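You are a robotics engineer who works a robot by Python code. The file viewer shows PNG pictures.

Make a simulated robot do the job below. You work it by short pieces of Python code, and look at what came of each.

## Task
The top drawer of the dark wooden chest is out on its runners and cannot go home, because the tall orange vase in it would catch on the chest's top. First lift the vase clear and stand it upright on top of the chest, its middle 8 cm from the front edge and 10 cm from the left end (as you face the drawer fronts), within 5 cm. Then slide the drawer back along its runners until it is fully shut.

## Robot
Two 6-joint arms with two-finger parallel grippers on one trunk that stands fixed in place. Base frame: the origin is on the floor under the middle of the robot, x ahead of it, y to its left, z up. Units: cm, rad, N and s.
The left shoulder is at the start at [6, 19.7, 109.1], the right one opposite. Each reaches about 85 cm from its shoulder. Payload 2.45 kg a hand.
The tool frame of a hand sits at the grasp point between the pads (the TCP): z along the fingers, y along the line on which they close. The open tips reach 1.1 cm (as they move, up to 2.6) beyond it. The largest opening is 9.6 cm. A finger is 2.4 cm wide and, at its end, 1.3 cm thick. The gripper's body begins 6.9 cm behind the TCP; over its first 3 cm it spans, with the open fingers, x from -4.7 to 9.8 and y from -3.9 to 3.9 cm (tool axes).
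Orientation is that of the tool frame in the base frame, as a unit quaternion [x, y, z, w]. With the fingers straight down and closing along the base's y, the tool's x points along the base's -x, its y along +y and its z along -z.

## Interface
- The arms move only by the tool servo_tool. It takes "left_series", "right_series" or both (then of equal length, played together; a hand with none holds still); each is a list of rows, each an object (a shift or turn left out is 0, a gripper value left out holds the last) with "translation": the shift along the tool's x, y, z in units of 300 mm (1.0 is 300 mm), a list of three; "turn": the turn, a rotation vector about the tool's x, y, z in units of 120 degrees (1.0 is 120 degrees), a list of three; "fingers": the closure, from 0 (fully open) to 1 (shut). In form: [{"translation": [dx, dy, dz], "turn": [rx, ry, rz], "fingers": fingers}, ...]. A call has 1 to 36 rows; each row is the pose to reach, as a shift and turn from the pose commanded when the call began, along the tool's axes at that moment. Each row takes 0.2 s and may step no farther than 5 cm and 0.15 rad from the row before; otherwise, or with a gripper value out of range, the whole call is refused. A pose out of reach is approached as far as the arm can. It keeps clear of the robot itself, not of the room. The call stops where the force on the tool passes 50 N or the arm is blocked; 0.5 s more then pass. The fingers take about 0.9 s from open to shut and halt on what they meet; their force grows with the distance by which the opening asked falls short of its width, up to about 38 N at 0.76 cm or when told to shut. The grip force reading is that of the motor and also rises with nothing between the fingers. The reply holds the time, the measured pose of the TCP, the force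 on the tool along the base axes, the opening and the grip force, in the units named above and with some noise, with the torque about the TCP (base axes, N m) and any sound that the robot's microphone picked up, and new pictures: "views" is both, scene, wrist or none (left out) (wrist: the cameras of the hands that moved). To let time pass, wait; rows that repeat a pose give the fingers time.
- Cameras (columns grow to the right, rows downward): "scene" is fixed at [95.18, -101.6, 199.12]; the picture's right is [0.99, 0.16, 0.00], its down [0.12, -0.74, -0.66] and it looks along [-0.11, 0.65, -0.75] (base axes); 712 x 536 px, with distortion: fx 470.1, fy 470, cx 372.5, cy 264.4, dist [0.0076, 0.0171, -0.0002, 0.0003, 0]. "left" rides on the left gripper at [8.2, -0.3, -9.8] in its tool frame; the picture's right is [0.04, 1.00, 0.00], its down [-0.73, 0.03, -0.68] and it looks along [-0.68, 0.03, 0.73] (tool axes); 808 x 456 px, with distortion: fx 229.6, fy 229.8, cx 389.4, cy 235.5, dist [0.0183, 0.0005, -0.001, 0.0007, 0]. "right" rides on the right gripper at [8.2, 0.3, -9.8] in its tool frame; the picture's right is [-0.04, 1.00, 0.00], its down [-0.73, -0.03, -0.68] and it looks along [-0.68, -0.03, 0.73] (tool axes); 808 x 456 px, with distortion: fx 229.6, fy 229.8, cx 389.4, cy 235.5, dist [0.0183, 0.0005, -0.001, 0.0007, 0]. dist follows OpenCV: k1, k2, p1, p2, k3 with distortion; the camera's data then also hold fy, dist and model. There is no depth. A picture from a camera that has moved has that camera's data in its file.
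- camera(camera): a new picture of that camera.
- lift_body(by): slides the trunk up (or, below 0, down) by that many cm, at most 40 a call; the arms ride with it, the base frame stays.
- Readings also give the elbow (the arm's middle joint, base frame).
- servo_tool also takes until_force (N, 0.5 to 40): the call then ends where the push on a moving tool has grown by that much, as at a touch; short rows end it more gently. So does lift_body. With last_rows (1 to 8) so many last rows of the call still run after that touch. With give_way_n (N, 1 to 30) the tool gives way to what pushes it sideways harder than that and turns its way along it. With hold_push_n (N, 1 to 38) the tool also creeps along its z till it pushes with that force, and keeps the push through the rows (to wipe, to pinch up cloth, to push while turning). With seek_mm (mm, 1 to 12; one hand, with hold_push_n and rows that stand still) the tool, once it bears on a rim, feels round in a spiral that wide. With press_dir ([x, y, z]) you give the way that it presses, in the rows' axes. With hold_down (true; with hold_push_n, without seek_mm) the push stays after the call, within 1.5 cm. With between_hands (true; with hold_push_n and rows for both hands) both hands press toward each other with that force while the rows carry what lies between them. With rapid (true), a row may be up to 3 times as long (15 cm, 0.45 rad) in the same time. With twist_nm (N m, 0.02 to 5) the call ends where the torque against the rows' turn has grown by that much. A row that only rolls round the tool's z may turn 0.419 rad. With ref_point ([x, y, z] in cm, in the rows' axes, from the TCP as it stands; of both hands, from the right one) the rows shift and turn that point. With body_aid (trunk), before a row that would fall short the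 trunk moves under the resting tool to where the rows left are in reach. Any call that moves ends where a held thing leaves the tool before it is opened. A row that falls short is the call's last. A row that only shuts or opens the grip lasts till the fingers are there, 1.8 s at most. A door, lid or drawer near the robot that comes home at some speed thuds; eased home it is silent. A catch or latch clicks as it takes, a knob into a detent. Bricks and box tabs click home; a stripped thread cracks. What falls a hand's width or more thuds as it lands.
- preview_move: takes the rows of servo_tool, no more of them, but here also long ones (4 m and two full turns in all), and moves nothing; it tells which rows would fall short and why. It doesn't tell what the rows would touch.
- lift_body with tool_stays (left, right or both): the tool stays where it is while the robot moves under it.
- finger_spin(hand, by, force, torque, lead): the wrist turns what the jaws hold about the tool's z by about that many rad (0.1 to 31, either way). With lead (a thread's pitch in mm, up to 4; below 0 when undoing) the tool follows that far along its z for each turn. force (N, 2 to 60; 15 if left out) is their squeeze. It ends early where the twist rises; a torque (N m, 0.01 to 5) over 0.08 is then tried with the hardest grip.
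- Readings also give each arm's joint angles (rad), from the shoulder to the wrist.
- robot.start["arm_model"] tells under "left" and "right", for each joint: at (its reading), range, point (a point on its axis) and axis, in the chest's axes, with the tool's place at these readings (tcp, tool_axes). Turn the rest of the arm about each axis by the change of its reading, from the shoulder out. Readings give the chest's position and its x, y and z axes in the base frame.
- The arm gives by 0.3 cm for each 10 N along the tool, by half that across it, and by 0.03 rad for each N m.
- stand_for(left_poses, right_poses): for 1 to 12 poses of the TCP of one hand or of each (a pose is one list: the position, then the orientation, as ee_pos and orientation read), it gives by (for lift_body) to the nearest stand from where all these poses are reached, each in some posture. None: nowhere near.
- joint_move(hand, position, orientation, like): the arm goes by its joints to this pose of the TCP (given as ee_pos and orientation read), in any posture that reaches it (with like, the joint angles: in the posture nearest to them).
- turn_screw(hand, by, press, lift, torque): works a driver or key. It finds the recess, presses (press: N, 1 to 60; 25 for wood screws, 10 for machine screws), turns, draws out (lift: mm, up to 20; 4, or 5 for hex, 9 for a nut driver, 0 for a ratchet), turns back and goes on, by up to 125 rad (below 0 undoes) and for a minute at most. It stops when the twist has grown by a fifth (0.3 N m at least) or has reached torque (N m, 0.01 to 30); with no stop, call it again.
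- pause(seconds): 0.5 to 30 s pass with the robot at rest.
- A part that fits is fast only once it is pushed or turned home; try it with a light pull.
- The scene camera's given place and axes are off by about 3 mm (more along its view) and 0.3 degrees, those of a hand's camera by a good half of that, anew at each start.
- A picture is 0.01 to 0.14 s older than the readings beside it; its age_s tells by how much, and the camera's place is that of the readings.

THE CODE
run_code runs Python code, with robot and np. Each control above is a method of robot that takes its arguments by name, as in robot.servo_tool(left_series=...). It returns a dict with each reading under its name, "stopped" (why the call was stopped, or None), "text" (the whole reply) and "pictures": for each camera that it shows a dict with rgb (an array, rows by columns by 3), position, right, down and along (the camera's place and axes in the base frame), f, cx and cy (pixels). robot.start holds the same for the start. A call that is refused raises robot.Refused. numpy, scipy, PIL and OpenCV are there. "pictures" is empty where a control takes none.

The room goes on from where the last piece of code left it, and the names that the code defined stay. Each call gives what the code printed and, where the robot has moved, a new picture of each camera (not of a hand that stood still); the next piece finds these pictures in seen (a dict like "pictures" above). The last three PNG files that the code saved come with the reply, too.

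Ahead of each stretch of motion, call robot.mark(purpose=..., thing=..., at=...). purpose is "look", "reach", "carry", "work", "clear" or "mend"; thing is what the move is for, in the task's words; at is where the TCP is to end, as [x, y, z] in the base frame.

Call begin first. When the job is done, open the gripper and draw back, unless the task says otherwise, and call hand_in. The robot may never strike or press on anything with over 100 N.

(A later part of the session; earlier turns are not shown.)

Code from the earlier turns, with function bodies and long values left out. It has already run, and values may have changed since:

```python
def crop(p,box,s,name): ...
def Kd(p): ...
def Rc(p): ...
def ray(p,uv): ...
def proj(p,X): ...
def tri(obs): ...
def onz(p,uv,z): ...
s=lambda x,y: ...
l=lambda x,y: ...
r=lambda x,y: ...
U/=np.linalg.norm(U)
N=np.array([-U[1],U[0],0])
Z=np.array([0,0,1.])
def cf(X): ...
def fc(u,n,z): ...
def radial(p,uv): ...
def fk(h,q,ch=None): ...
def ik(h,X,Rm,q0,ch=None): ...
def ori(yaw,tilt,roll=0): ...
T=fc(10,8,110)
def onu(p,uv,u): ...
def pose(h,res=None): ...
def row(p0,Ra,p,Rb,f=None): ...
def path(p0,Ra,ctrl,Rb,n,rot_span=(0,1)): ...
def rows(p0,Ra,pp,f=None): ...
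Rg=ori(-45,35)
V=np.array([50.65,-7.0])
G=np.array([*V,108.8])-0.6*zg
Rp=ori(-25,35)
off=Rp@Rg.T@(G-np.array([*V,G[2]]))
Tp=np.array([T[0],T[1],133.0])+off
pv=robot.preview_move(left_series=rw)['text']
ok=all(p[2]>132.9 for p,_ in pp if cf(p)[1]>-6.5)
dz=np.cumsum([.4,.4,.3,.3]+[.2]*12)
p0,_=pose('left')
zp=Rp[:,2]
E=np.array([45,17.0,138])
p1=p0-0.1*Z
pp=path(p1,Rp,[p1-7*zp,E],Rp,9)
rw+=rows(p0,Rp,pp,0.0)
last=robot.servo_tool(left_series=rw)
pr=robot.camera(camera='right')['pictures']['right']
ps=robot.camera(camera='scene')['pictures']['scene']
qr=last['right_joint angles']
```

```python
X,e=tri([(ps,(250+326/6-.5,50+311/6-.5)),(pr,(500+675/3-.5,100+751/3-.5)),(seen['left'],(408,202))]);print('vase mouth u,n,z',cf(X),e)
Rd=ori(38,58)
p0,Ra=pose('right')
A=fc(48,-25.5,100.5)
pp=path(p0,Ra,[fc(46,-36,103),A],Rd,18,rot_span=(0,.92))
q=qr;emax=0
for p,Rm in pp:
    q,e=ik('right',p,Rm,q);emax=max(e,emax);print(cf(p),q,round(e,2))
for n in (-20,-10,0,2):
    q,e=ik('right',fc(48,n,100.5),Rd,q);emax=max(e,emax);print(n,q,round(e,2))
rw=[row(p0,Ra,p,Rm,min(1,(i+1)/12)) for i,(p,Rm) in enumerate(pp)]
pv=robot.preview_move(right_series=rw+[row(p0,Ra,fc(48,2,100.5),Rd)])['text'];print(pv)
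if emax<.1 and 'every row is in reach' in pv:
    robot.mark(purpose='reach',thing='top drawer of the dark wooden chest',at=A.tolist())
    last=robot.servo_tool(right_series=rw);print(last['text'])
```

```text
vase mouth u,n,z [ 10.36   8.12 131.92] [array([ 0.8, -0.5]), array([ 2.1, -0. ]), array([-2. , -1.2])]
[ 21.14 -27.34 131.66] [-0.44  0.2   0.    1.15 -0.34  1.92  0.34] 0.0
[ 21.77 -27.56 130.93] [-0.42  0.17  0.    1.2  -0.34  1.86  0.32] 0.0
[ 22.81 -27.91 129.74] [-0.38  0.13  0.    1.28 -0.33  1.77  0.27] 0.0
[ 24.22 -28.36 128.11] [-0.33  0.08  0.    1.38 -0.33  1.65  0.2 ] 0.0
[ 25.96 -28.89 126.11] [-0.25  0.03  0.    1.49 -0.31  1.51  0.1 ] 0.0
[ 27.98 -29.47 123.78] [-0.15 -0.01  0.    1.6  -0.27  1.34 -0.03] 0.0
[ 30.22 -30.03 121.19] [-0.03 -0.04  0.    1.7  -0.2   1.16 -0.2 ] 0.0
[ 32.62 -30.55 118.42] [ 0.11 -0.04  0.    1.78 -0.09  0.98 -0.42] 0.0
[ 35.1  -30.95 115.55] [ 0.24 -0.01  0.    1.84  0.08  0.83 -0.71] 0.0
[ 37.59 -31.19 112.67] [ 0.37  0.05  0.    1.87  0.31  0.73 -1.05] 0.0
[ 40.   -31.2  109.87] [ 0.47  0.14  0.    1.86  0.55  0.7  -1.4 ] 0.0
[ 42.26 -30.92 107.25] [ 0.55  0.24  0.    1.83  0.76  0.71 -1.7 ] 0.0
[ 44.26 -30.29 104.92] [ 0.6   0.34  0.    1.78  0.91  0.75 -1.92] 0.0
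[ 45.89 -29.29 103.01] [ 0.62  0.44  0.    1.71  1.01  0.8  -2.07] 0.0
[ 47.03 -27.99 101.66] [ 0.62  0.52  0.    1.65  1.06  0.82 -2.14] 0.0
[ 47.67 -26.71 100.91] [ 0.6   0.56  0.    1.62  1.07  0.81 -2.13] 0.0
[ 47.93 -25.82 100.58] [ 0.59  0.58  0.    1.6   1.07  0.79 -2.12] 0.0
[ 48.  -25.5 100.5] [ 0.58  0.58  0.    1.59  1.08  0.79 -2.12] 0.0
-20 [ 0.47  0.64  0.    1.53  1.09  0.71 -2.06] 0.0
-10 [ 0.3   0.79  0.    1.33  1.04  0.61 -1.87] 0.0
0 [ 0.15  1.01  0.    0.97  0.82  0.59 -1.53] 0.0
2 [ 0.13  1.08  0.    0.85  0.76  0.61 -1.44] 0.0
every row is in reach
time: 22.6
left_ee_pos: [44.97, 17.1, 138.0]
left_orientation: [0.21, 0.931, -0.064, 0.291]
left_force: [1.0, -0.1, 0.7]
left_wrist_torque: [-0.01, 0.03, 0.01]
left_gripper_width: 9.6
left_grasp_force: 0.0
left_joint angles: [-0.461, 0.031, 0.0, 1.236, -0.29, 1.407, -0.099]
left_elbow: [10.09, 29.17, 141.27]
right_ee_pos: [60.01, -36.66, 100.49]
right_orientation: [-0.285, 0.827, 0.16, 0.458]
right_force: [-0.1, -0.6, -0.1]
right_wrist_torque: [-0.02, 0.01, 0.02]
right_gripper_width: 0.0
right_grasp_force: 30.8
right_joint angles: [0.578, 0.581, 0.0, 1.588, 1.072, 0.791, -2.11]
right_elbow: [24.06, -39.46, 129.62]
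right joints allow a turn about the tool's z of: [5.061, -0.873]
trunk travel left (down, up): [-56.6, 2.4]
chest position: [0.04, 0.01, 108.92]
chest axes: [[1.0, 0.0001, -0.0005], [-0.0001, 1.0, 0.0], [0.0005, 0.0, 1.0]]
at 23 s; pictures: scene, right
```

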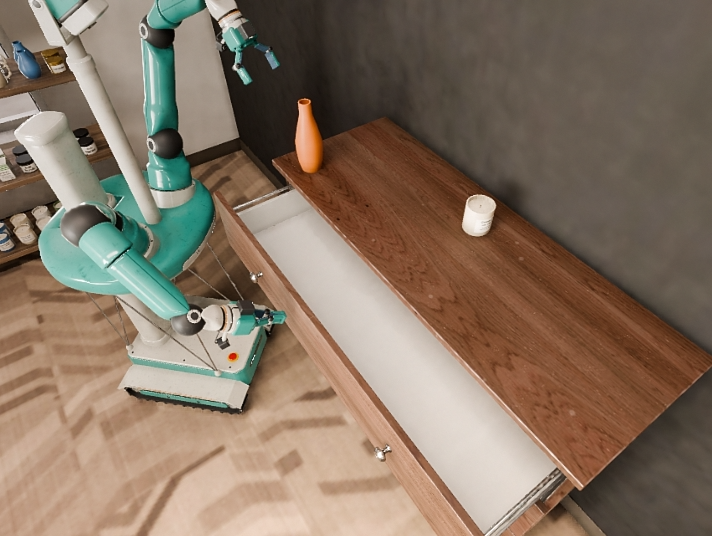

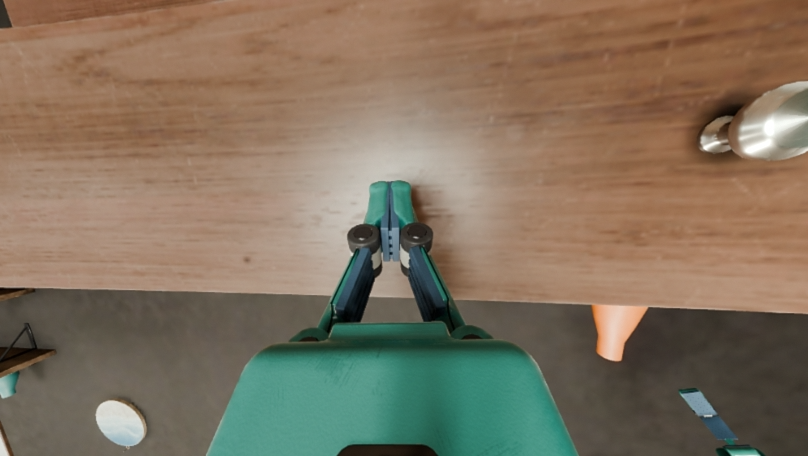

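```python
robot.mark(purpose='work',thing='top drawer of the dark wooden chest',at=fc(48,-1.2,100.5).tolist())
st=np.cumsum([.5]*6+[.7,.9,1.1]+[1.3]*9+[1.1,.9,.6]);print(st[-1])
last=robot.servo_tool(right_series=[row(A,Rd,A+d*N,Rd) for d in st]);print(last['text'])
B=A+st[-1]*N
print(cf(last['right_ee_pos']),np.array(last['right_force'])@N)
```

```text
20.000000000000007
time: 27.2
left_ee_pos: [44.89, 16.95, 138.11]
left_orientation: [0.21, 0.931, -0.063, 0.294]
left_force: [0.1, 0.5, 0.1]
left_wrist_torque: [-0.02, 0.01, -0.01]
left_gripper_width: 9.6
left_grasp_force: 0.1
left_joint angles: [-0.461, 0.03, 0.0, 1.236, -0.29, 1.407, -0.099]
left_elbow: [10.09, 29.17, 141.27]
right_ee_pos: [73.7, -22.73, 100.42]
right_orientation: [-0.287, 0.827, 0.159, 0.457]
right_force: [-13.3, -7.4, 0.0]
right_wrist_torque: [-0.02, 0.04, 0.21]
right_gripper_width: 0.0
right_grasp_force: 30.9
right_joint angles: [0.236, 0.873, 0.0, 1.206, 0.967, 0.588, -1.749]
right_elbow: [33.29, -32.2, 124.74]
right joints allow a turn about the tool's z of: [4.712, -1.222]
trunk travel left (down, up): [-56.6, 2.4]
chest position: [-0.19, -0.15, 108.89]
chest axes: [[1.0, 0.0, 0.0009], [0.0, 1.0, 0.0007], [-0.0009, -0.0007, 1.0]]
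[ 47.83  -5.9  100.42] -14.642814613165028
at 27 s; pictures: scene, right
```

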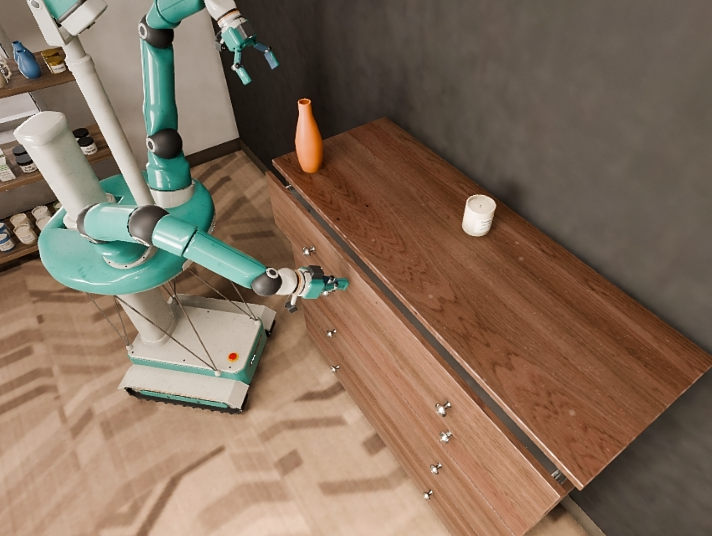

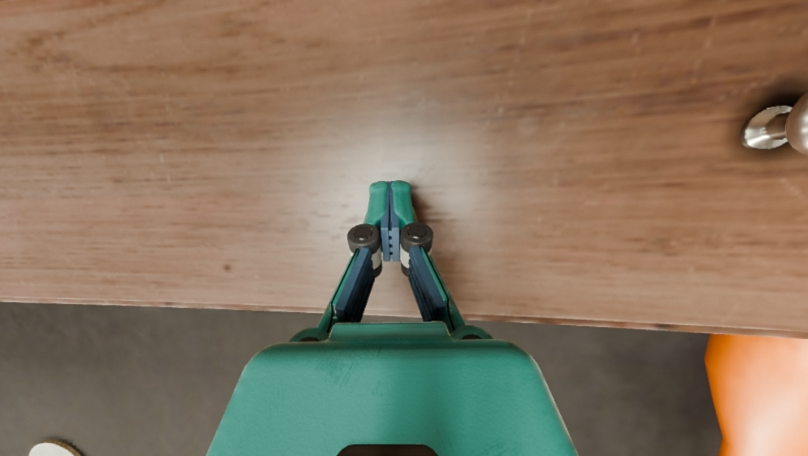

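```python
st=np.cumsum([.45]*6+[.35,.3]+[.25]*14);print(st[-1])
last=robot.servo_tool(right_series=[row(B,Rd,B+d*N,Rd) for d in st],until_force=12);print(last['text'])
print(cf(last['right_ee_pos']),np.array(last['right_force'])@N)
ps=robot.camera(camera='scene')['pictures']['scene'];crop(ps,(400,370,620,536),5,'c1.png');crop(ps,(250,140,420,400),4,'c2.png')
```

```text
6.85
time: 31.1
left_ee_pos: [44.87, 17.07, 138.22]
left_orientation: [0.209, 0.931, -0.063, 0.292]
left_force: [0.3, -0.1, 0.3]
left_wrist_torque: [0.04, 0.0, 0.02]
left_gripper_width: 9.6
left_grasp_force: 0.1
left_joint angles: [-0.461, 0.03, 0.0, 1.236, -0.288, 1.407, -0.099]
left_elbow: [10.09, 29.17, 141.27]
right_ee_pos: [77.09, -19.65, 100.46]
right_orientation: [-0.286, 0.828, 0.158, 0.456]
right_force: [-7.9, -2.3, 0.9]
right_wrist_torque: [0.06, 0.0, 0.11]
right_gripper_width: 0.0
right_grasp_force: 30.6
right_joint angles: [0.169, 0.979, 0.0, 1.019, 0.841, 0.588, -1.564]
right_elbow: [35.29, -30.08, 122.41]
right joints allow a turn about the tool's z of: [4.538, -1.396]
trunk travel left (down, up): [-56.6, 2.4]
chest position: [-0.14, -0.14, 108.9]
chest axes: [[1.0, -0.0001, 0.0006], [0.0001, 1.0, 0.0006], [-0.0006, -0.0006, 1.0]]
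heard: click
stopped in row 17 (right hand): the force on the tool changed by as much as was asked; the commanded pose now lies on the row's line, as far along as the tool got
[ 48.04  -1.32 100.46] -7.217909639028276
at 31 s; pictures: scene, right, c1.png, c2.png
```

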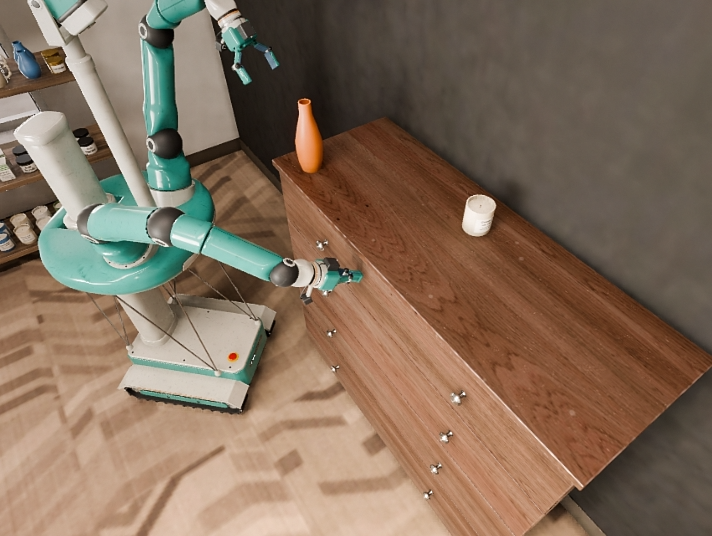

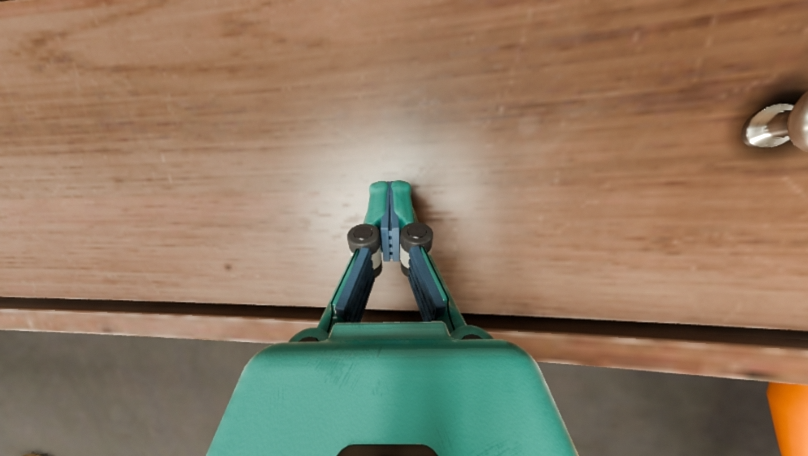

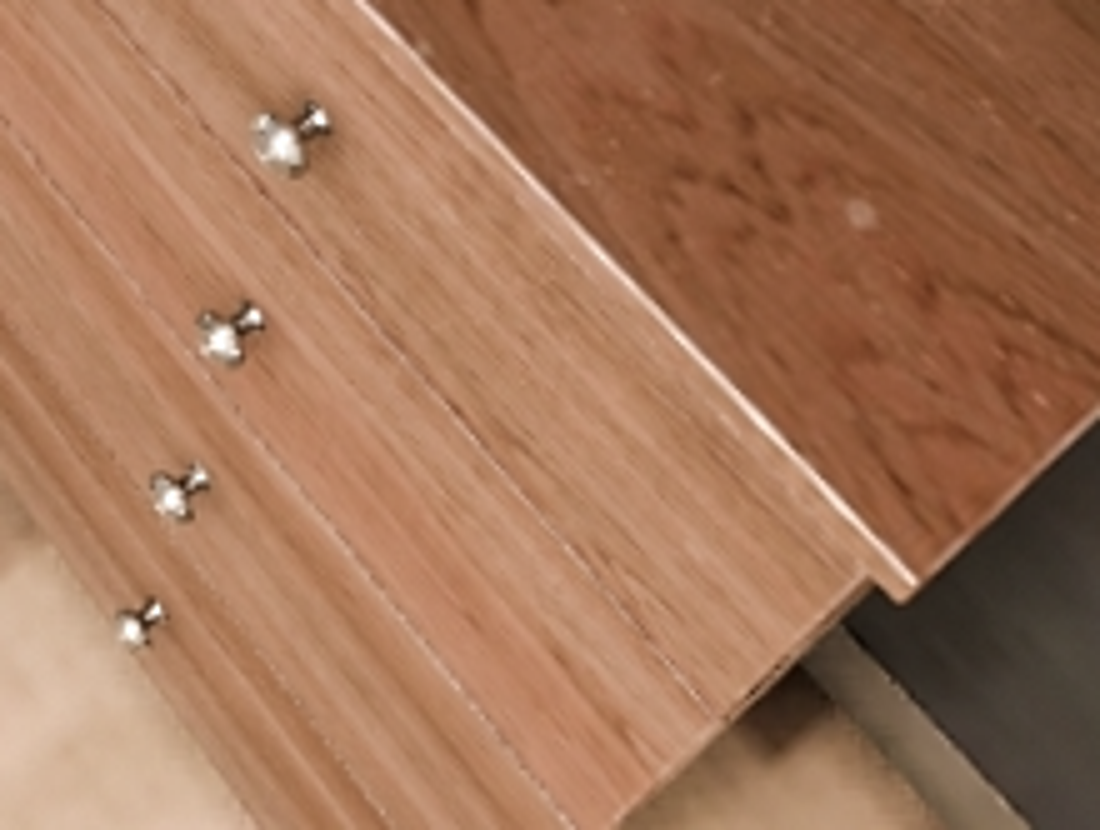

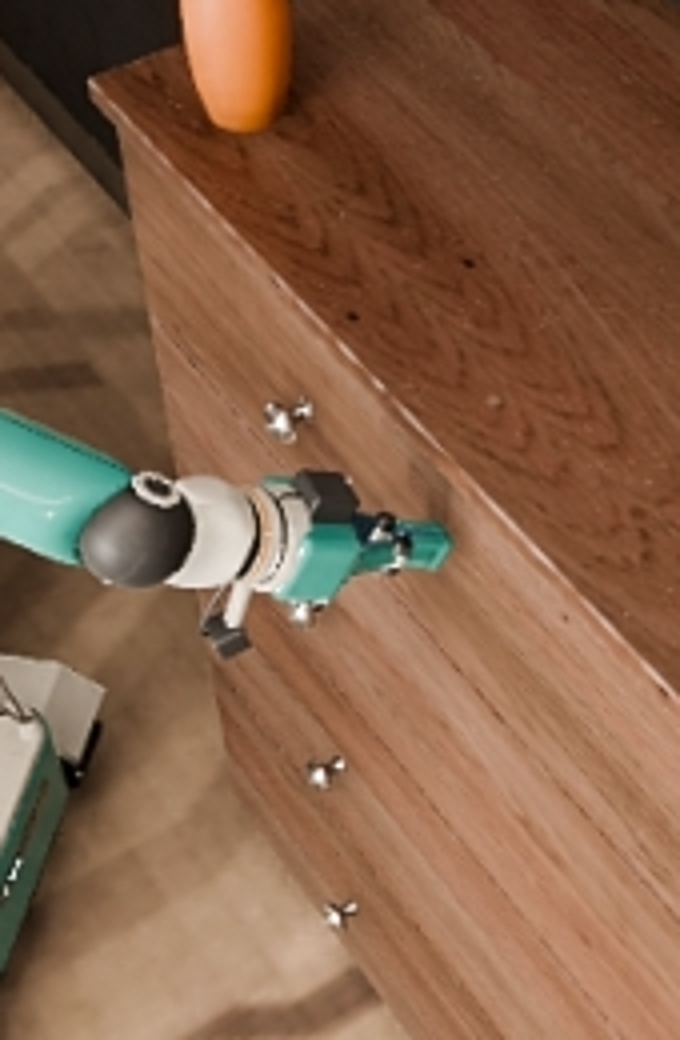

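```python
p0,_=pose('right');E=fc(45,-20,104)
robot.mark(purpose='clear',thing='top drawer of the dark wooden chest',at=E.tolist())
pp=path(p0,Rd,[E],Rd,9)
last=robot.servo_tool(right_series=[row(p0,Rd,p,Rm,f) for (p,Rm),f in zip(pp,[1,1,.8,.6,.4,.2,0,0,0])]);print(last['text'])
ps=robot.camera(camera='scene')['pictures']['scene'];crop(ps,(400,370,620,536),5,'c1.png');crop(ps,(250,50,400,200),6,'c2.png')
```

```text
time: 33.9
left_ee_pos: [45.1, 17.06, 137.99]
left_orientation: [0.209, 0.931, -0.062, 0.292]
left_force: [-0.6, -0.3, 0.0]
left_wrist_torque: [0.01, 0.02, 0.01]
left_gripper_width: 9.6
left_grasp_force: 0.0
left_joint angles: [-0.461, 0.03, 0.0, 1.236, -0.29, 1.407, -0.099]
left_elbow: [10.09, 29.17, 141.27]
right_ee_pos: [61.8, -30.5, 104.15]
right_orientation: [-0.287, 0.826, 0.157, 0.459]
right_force: [-0.8, 0.0, -0.3]
right_wrist_torque: [-0.01, -0.03, 0.01]
right_gripper_width: 9.57
right_grasp_force: 0.1
right_joint angles: [0.428, 0.513, 0.0, 1.662, 1.105, 0.677, -2.042]
right_elbow: [23.5, -36.88, 132.05]
right joints allow a turn about the tool's z of: [5.061, -0.873]
trunk travel left (down, up): [-56.6, 2.4]
chest position: [0.03, 0.01, 108.92]
chest axes: [[1.0, -0.0001, -0.0005], [0.0001, 1.0, 0.0], [0.0005, 0.0, 1.0]]
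at 34 s; pictures: scene, right, c1.png, c2.png
```

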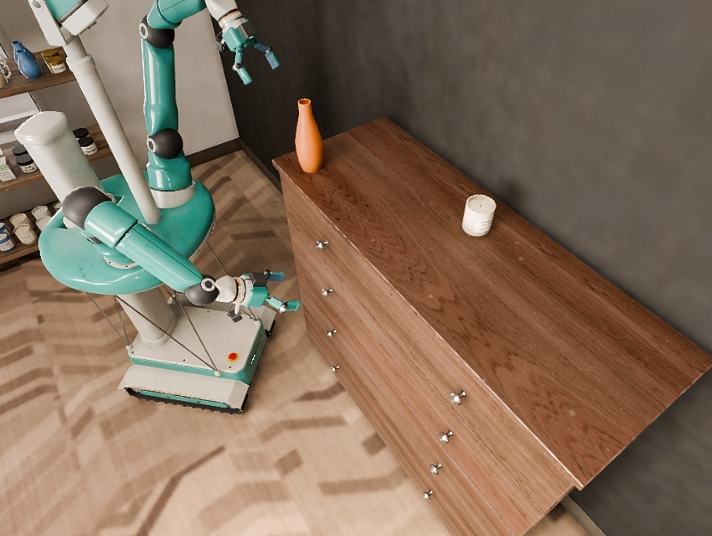

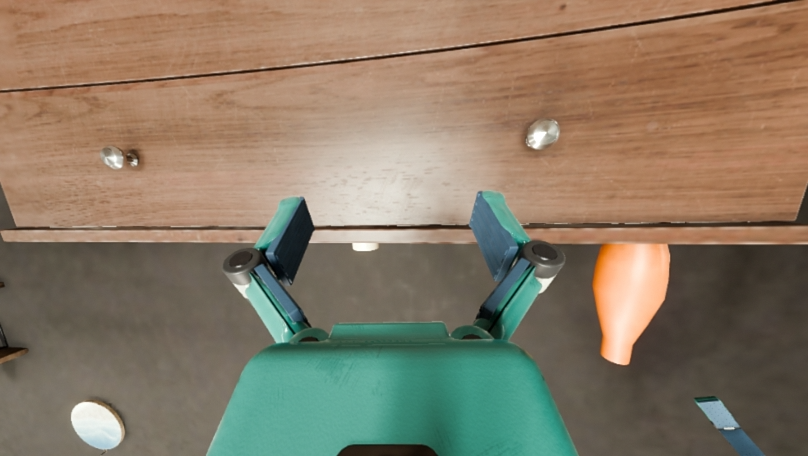

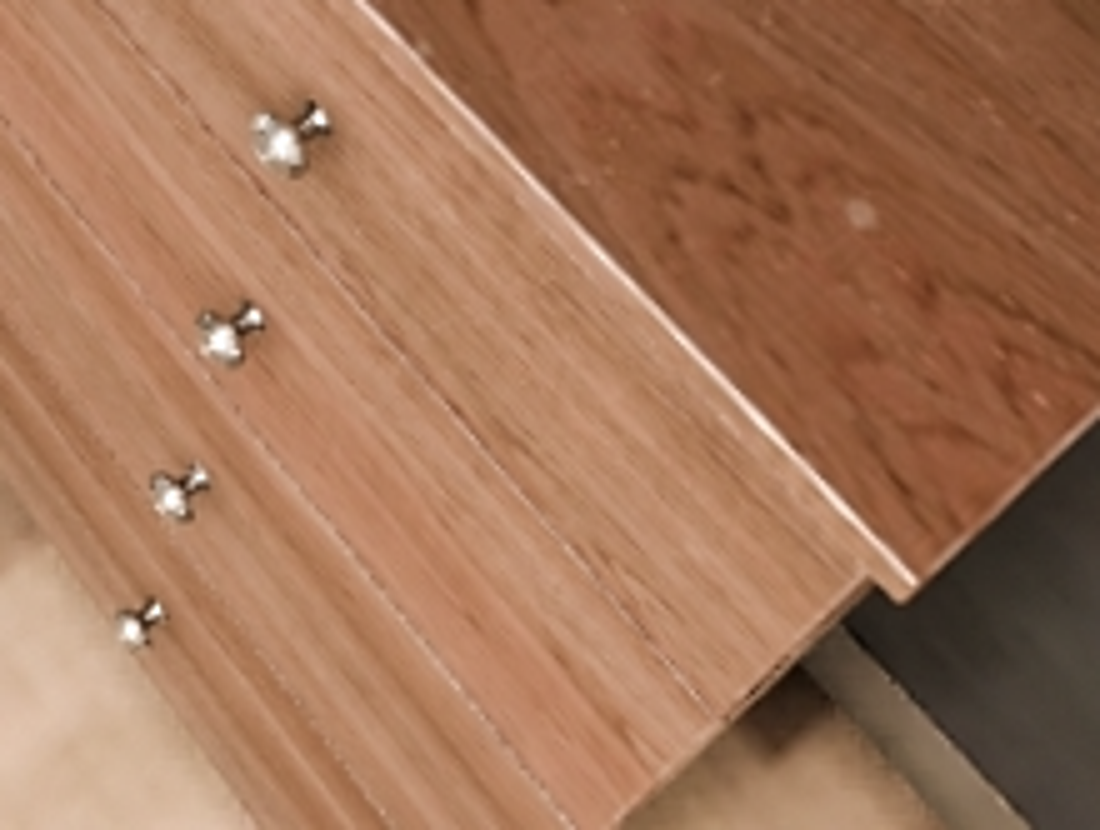

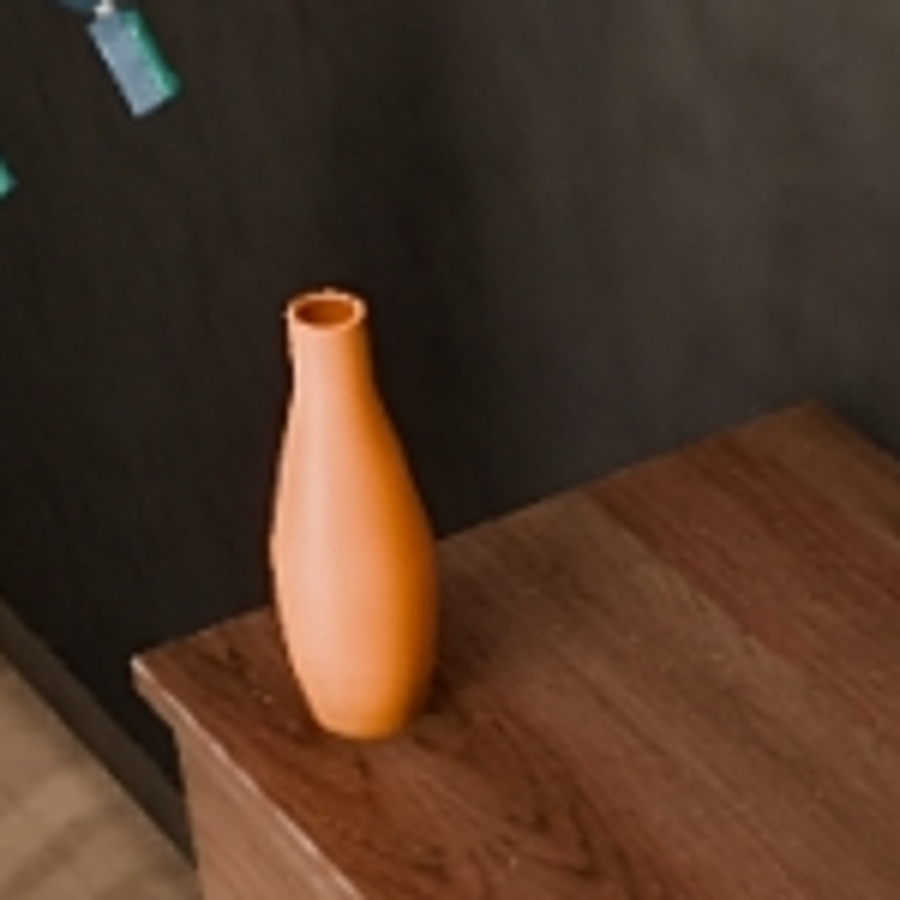

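Request:
hand_in()

```text
Handed in.
```

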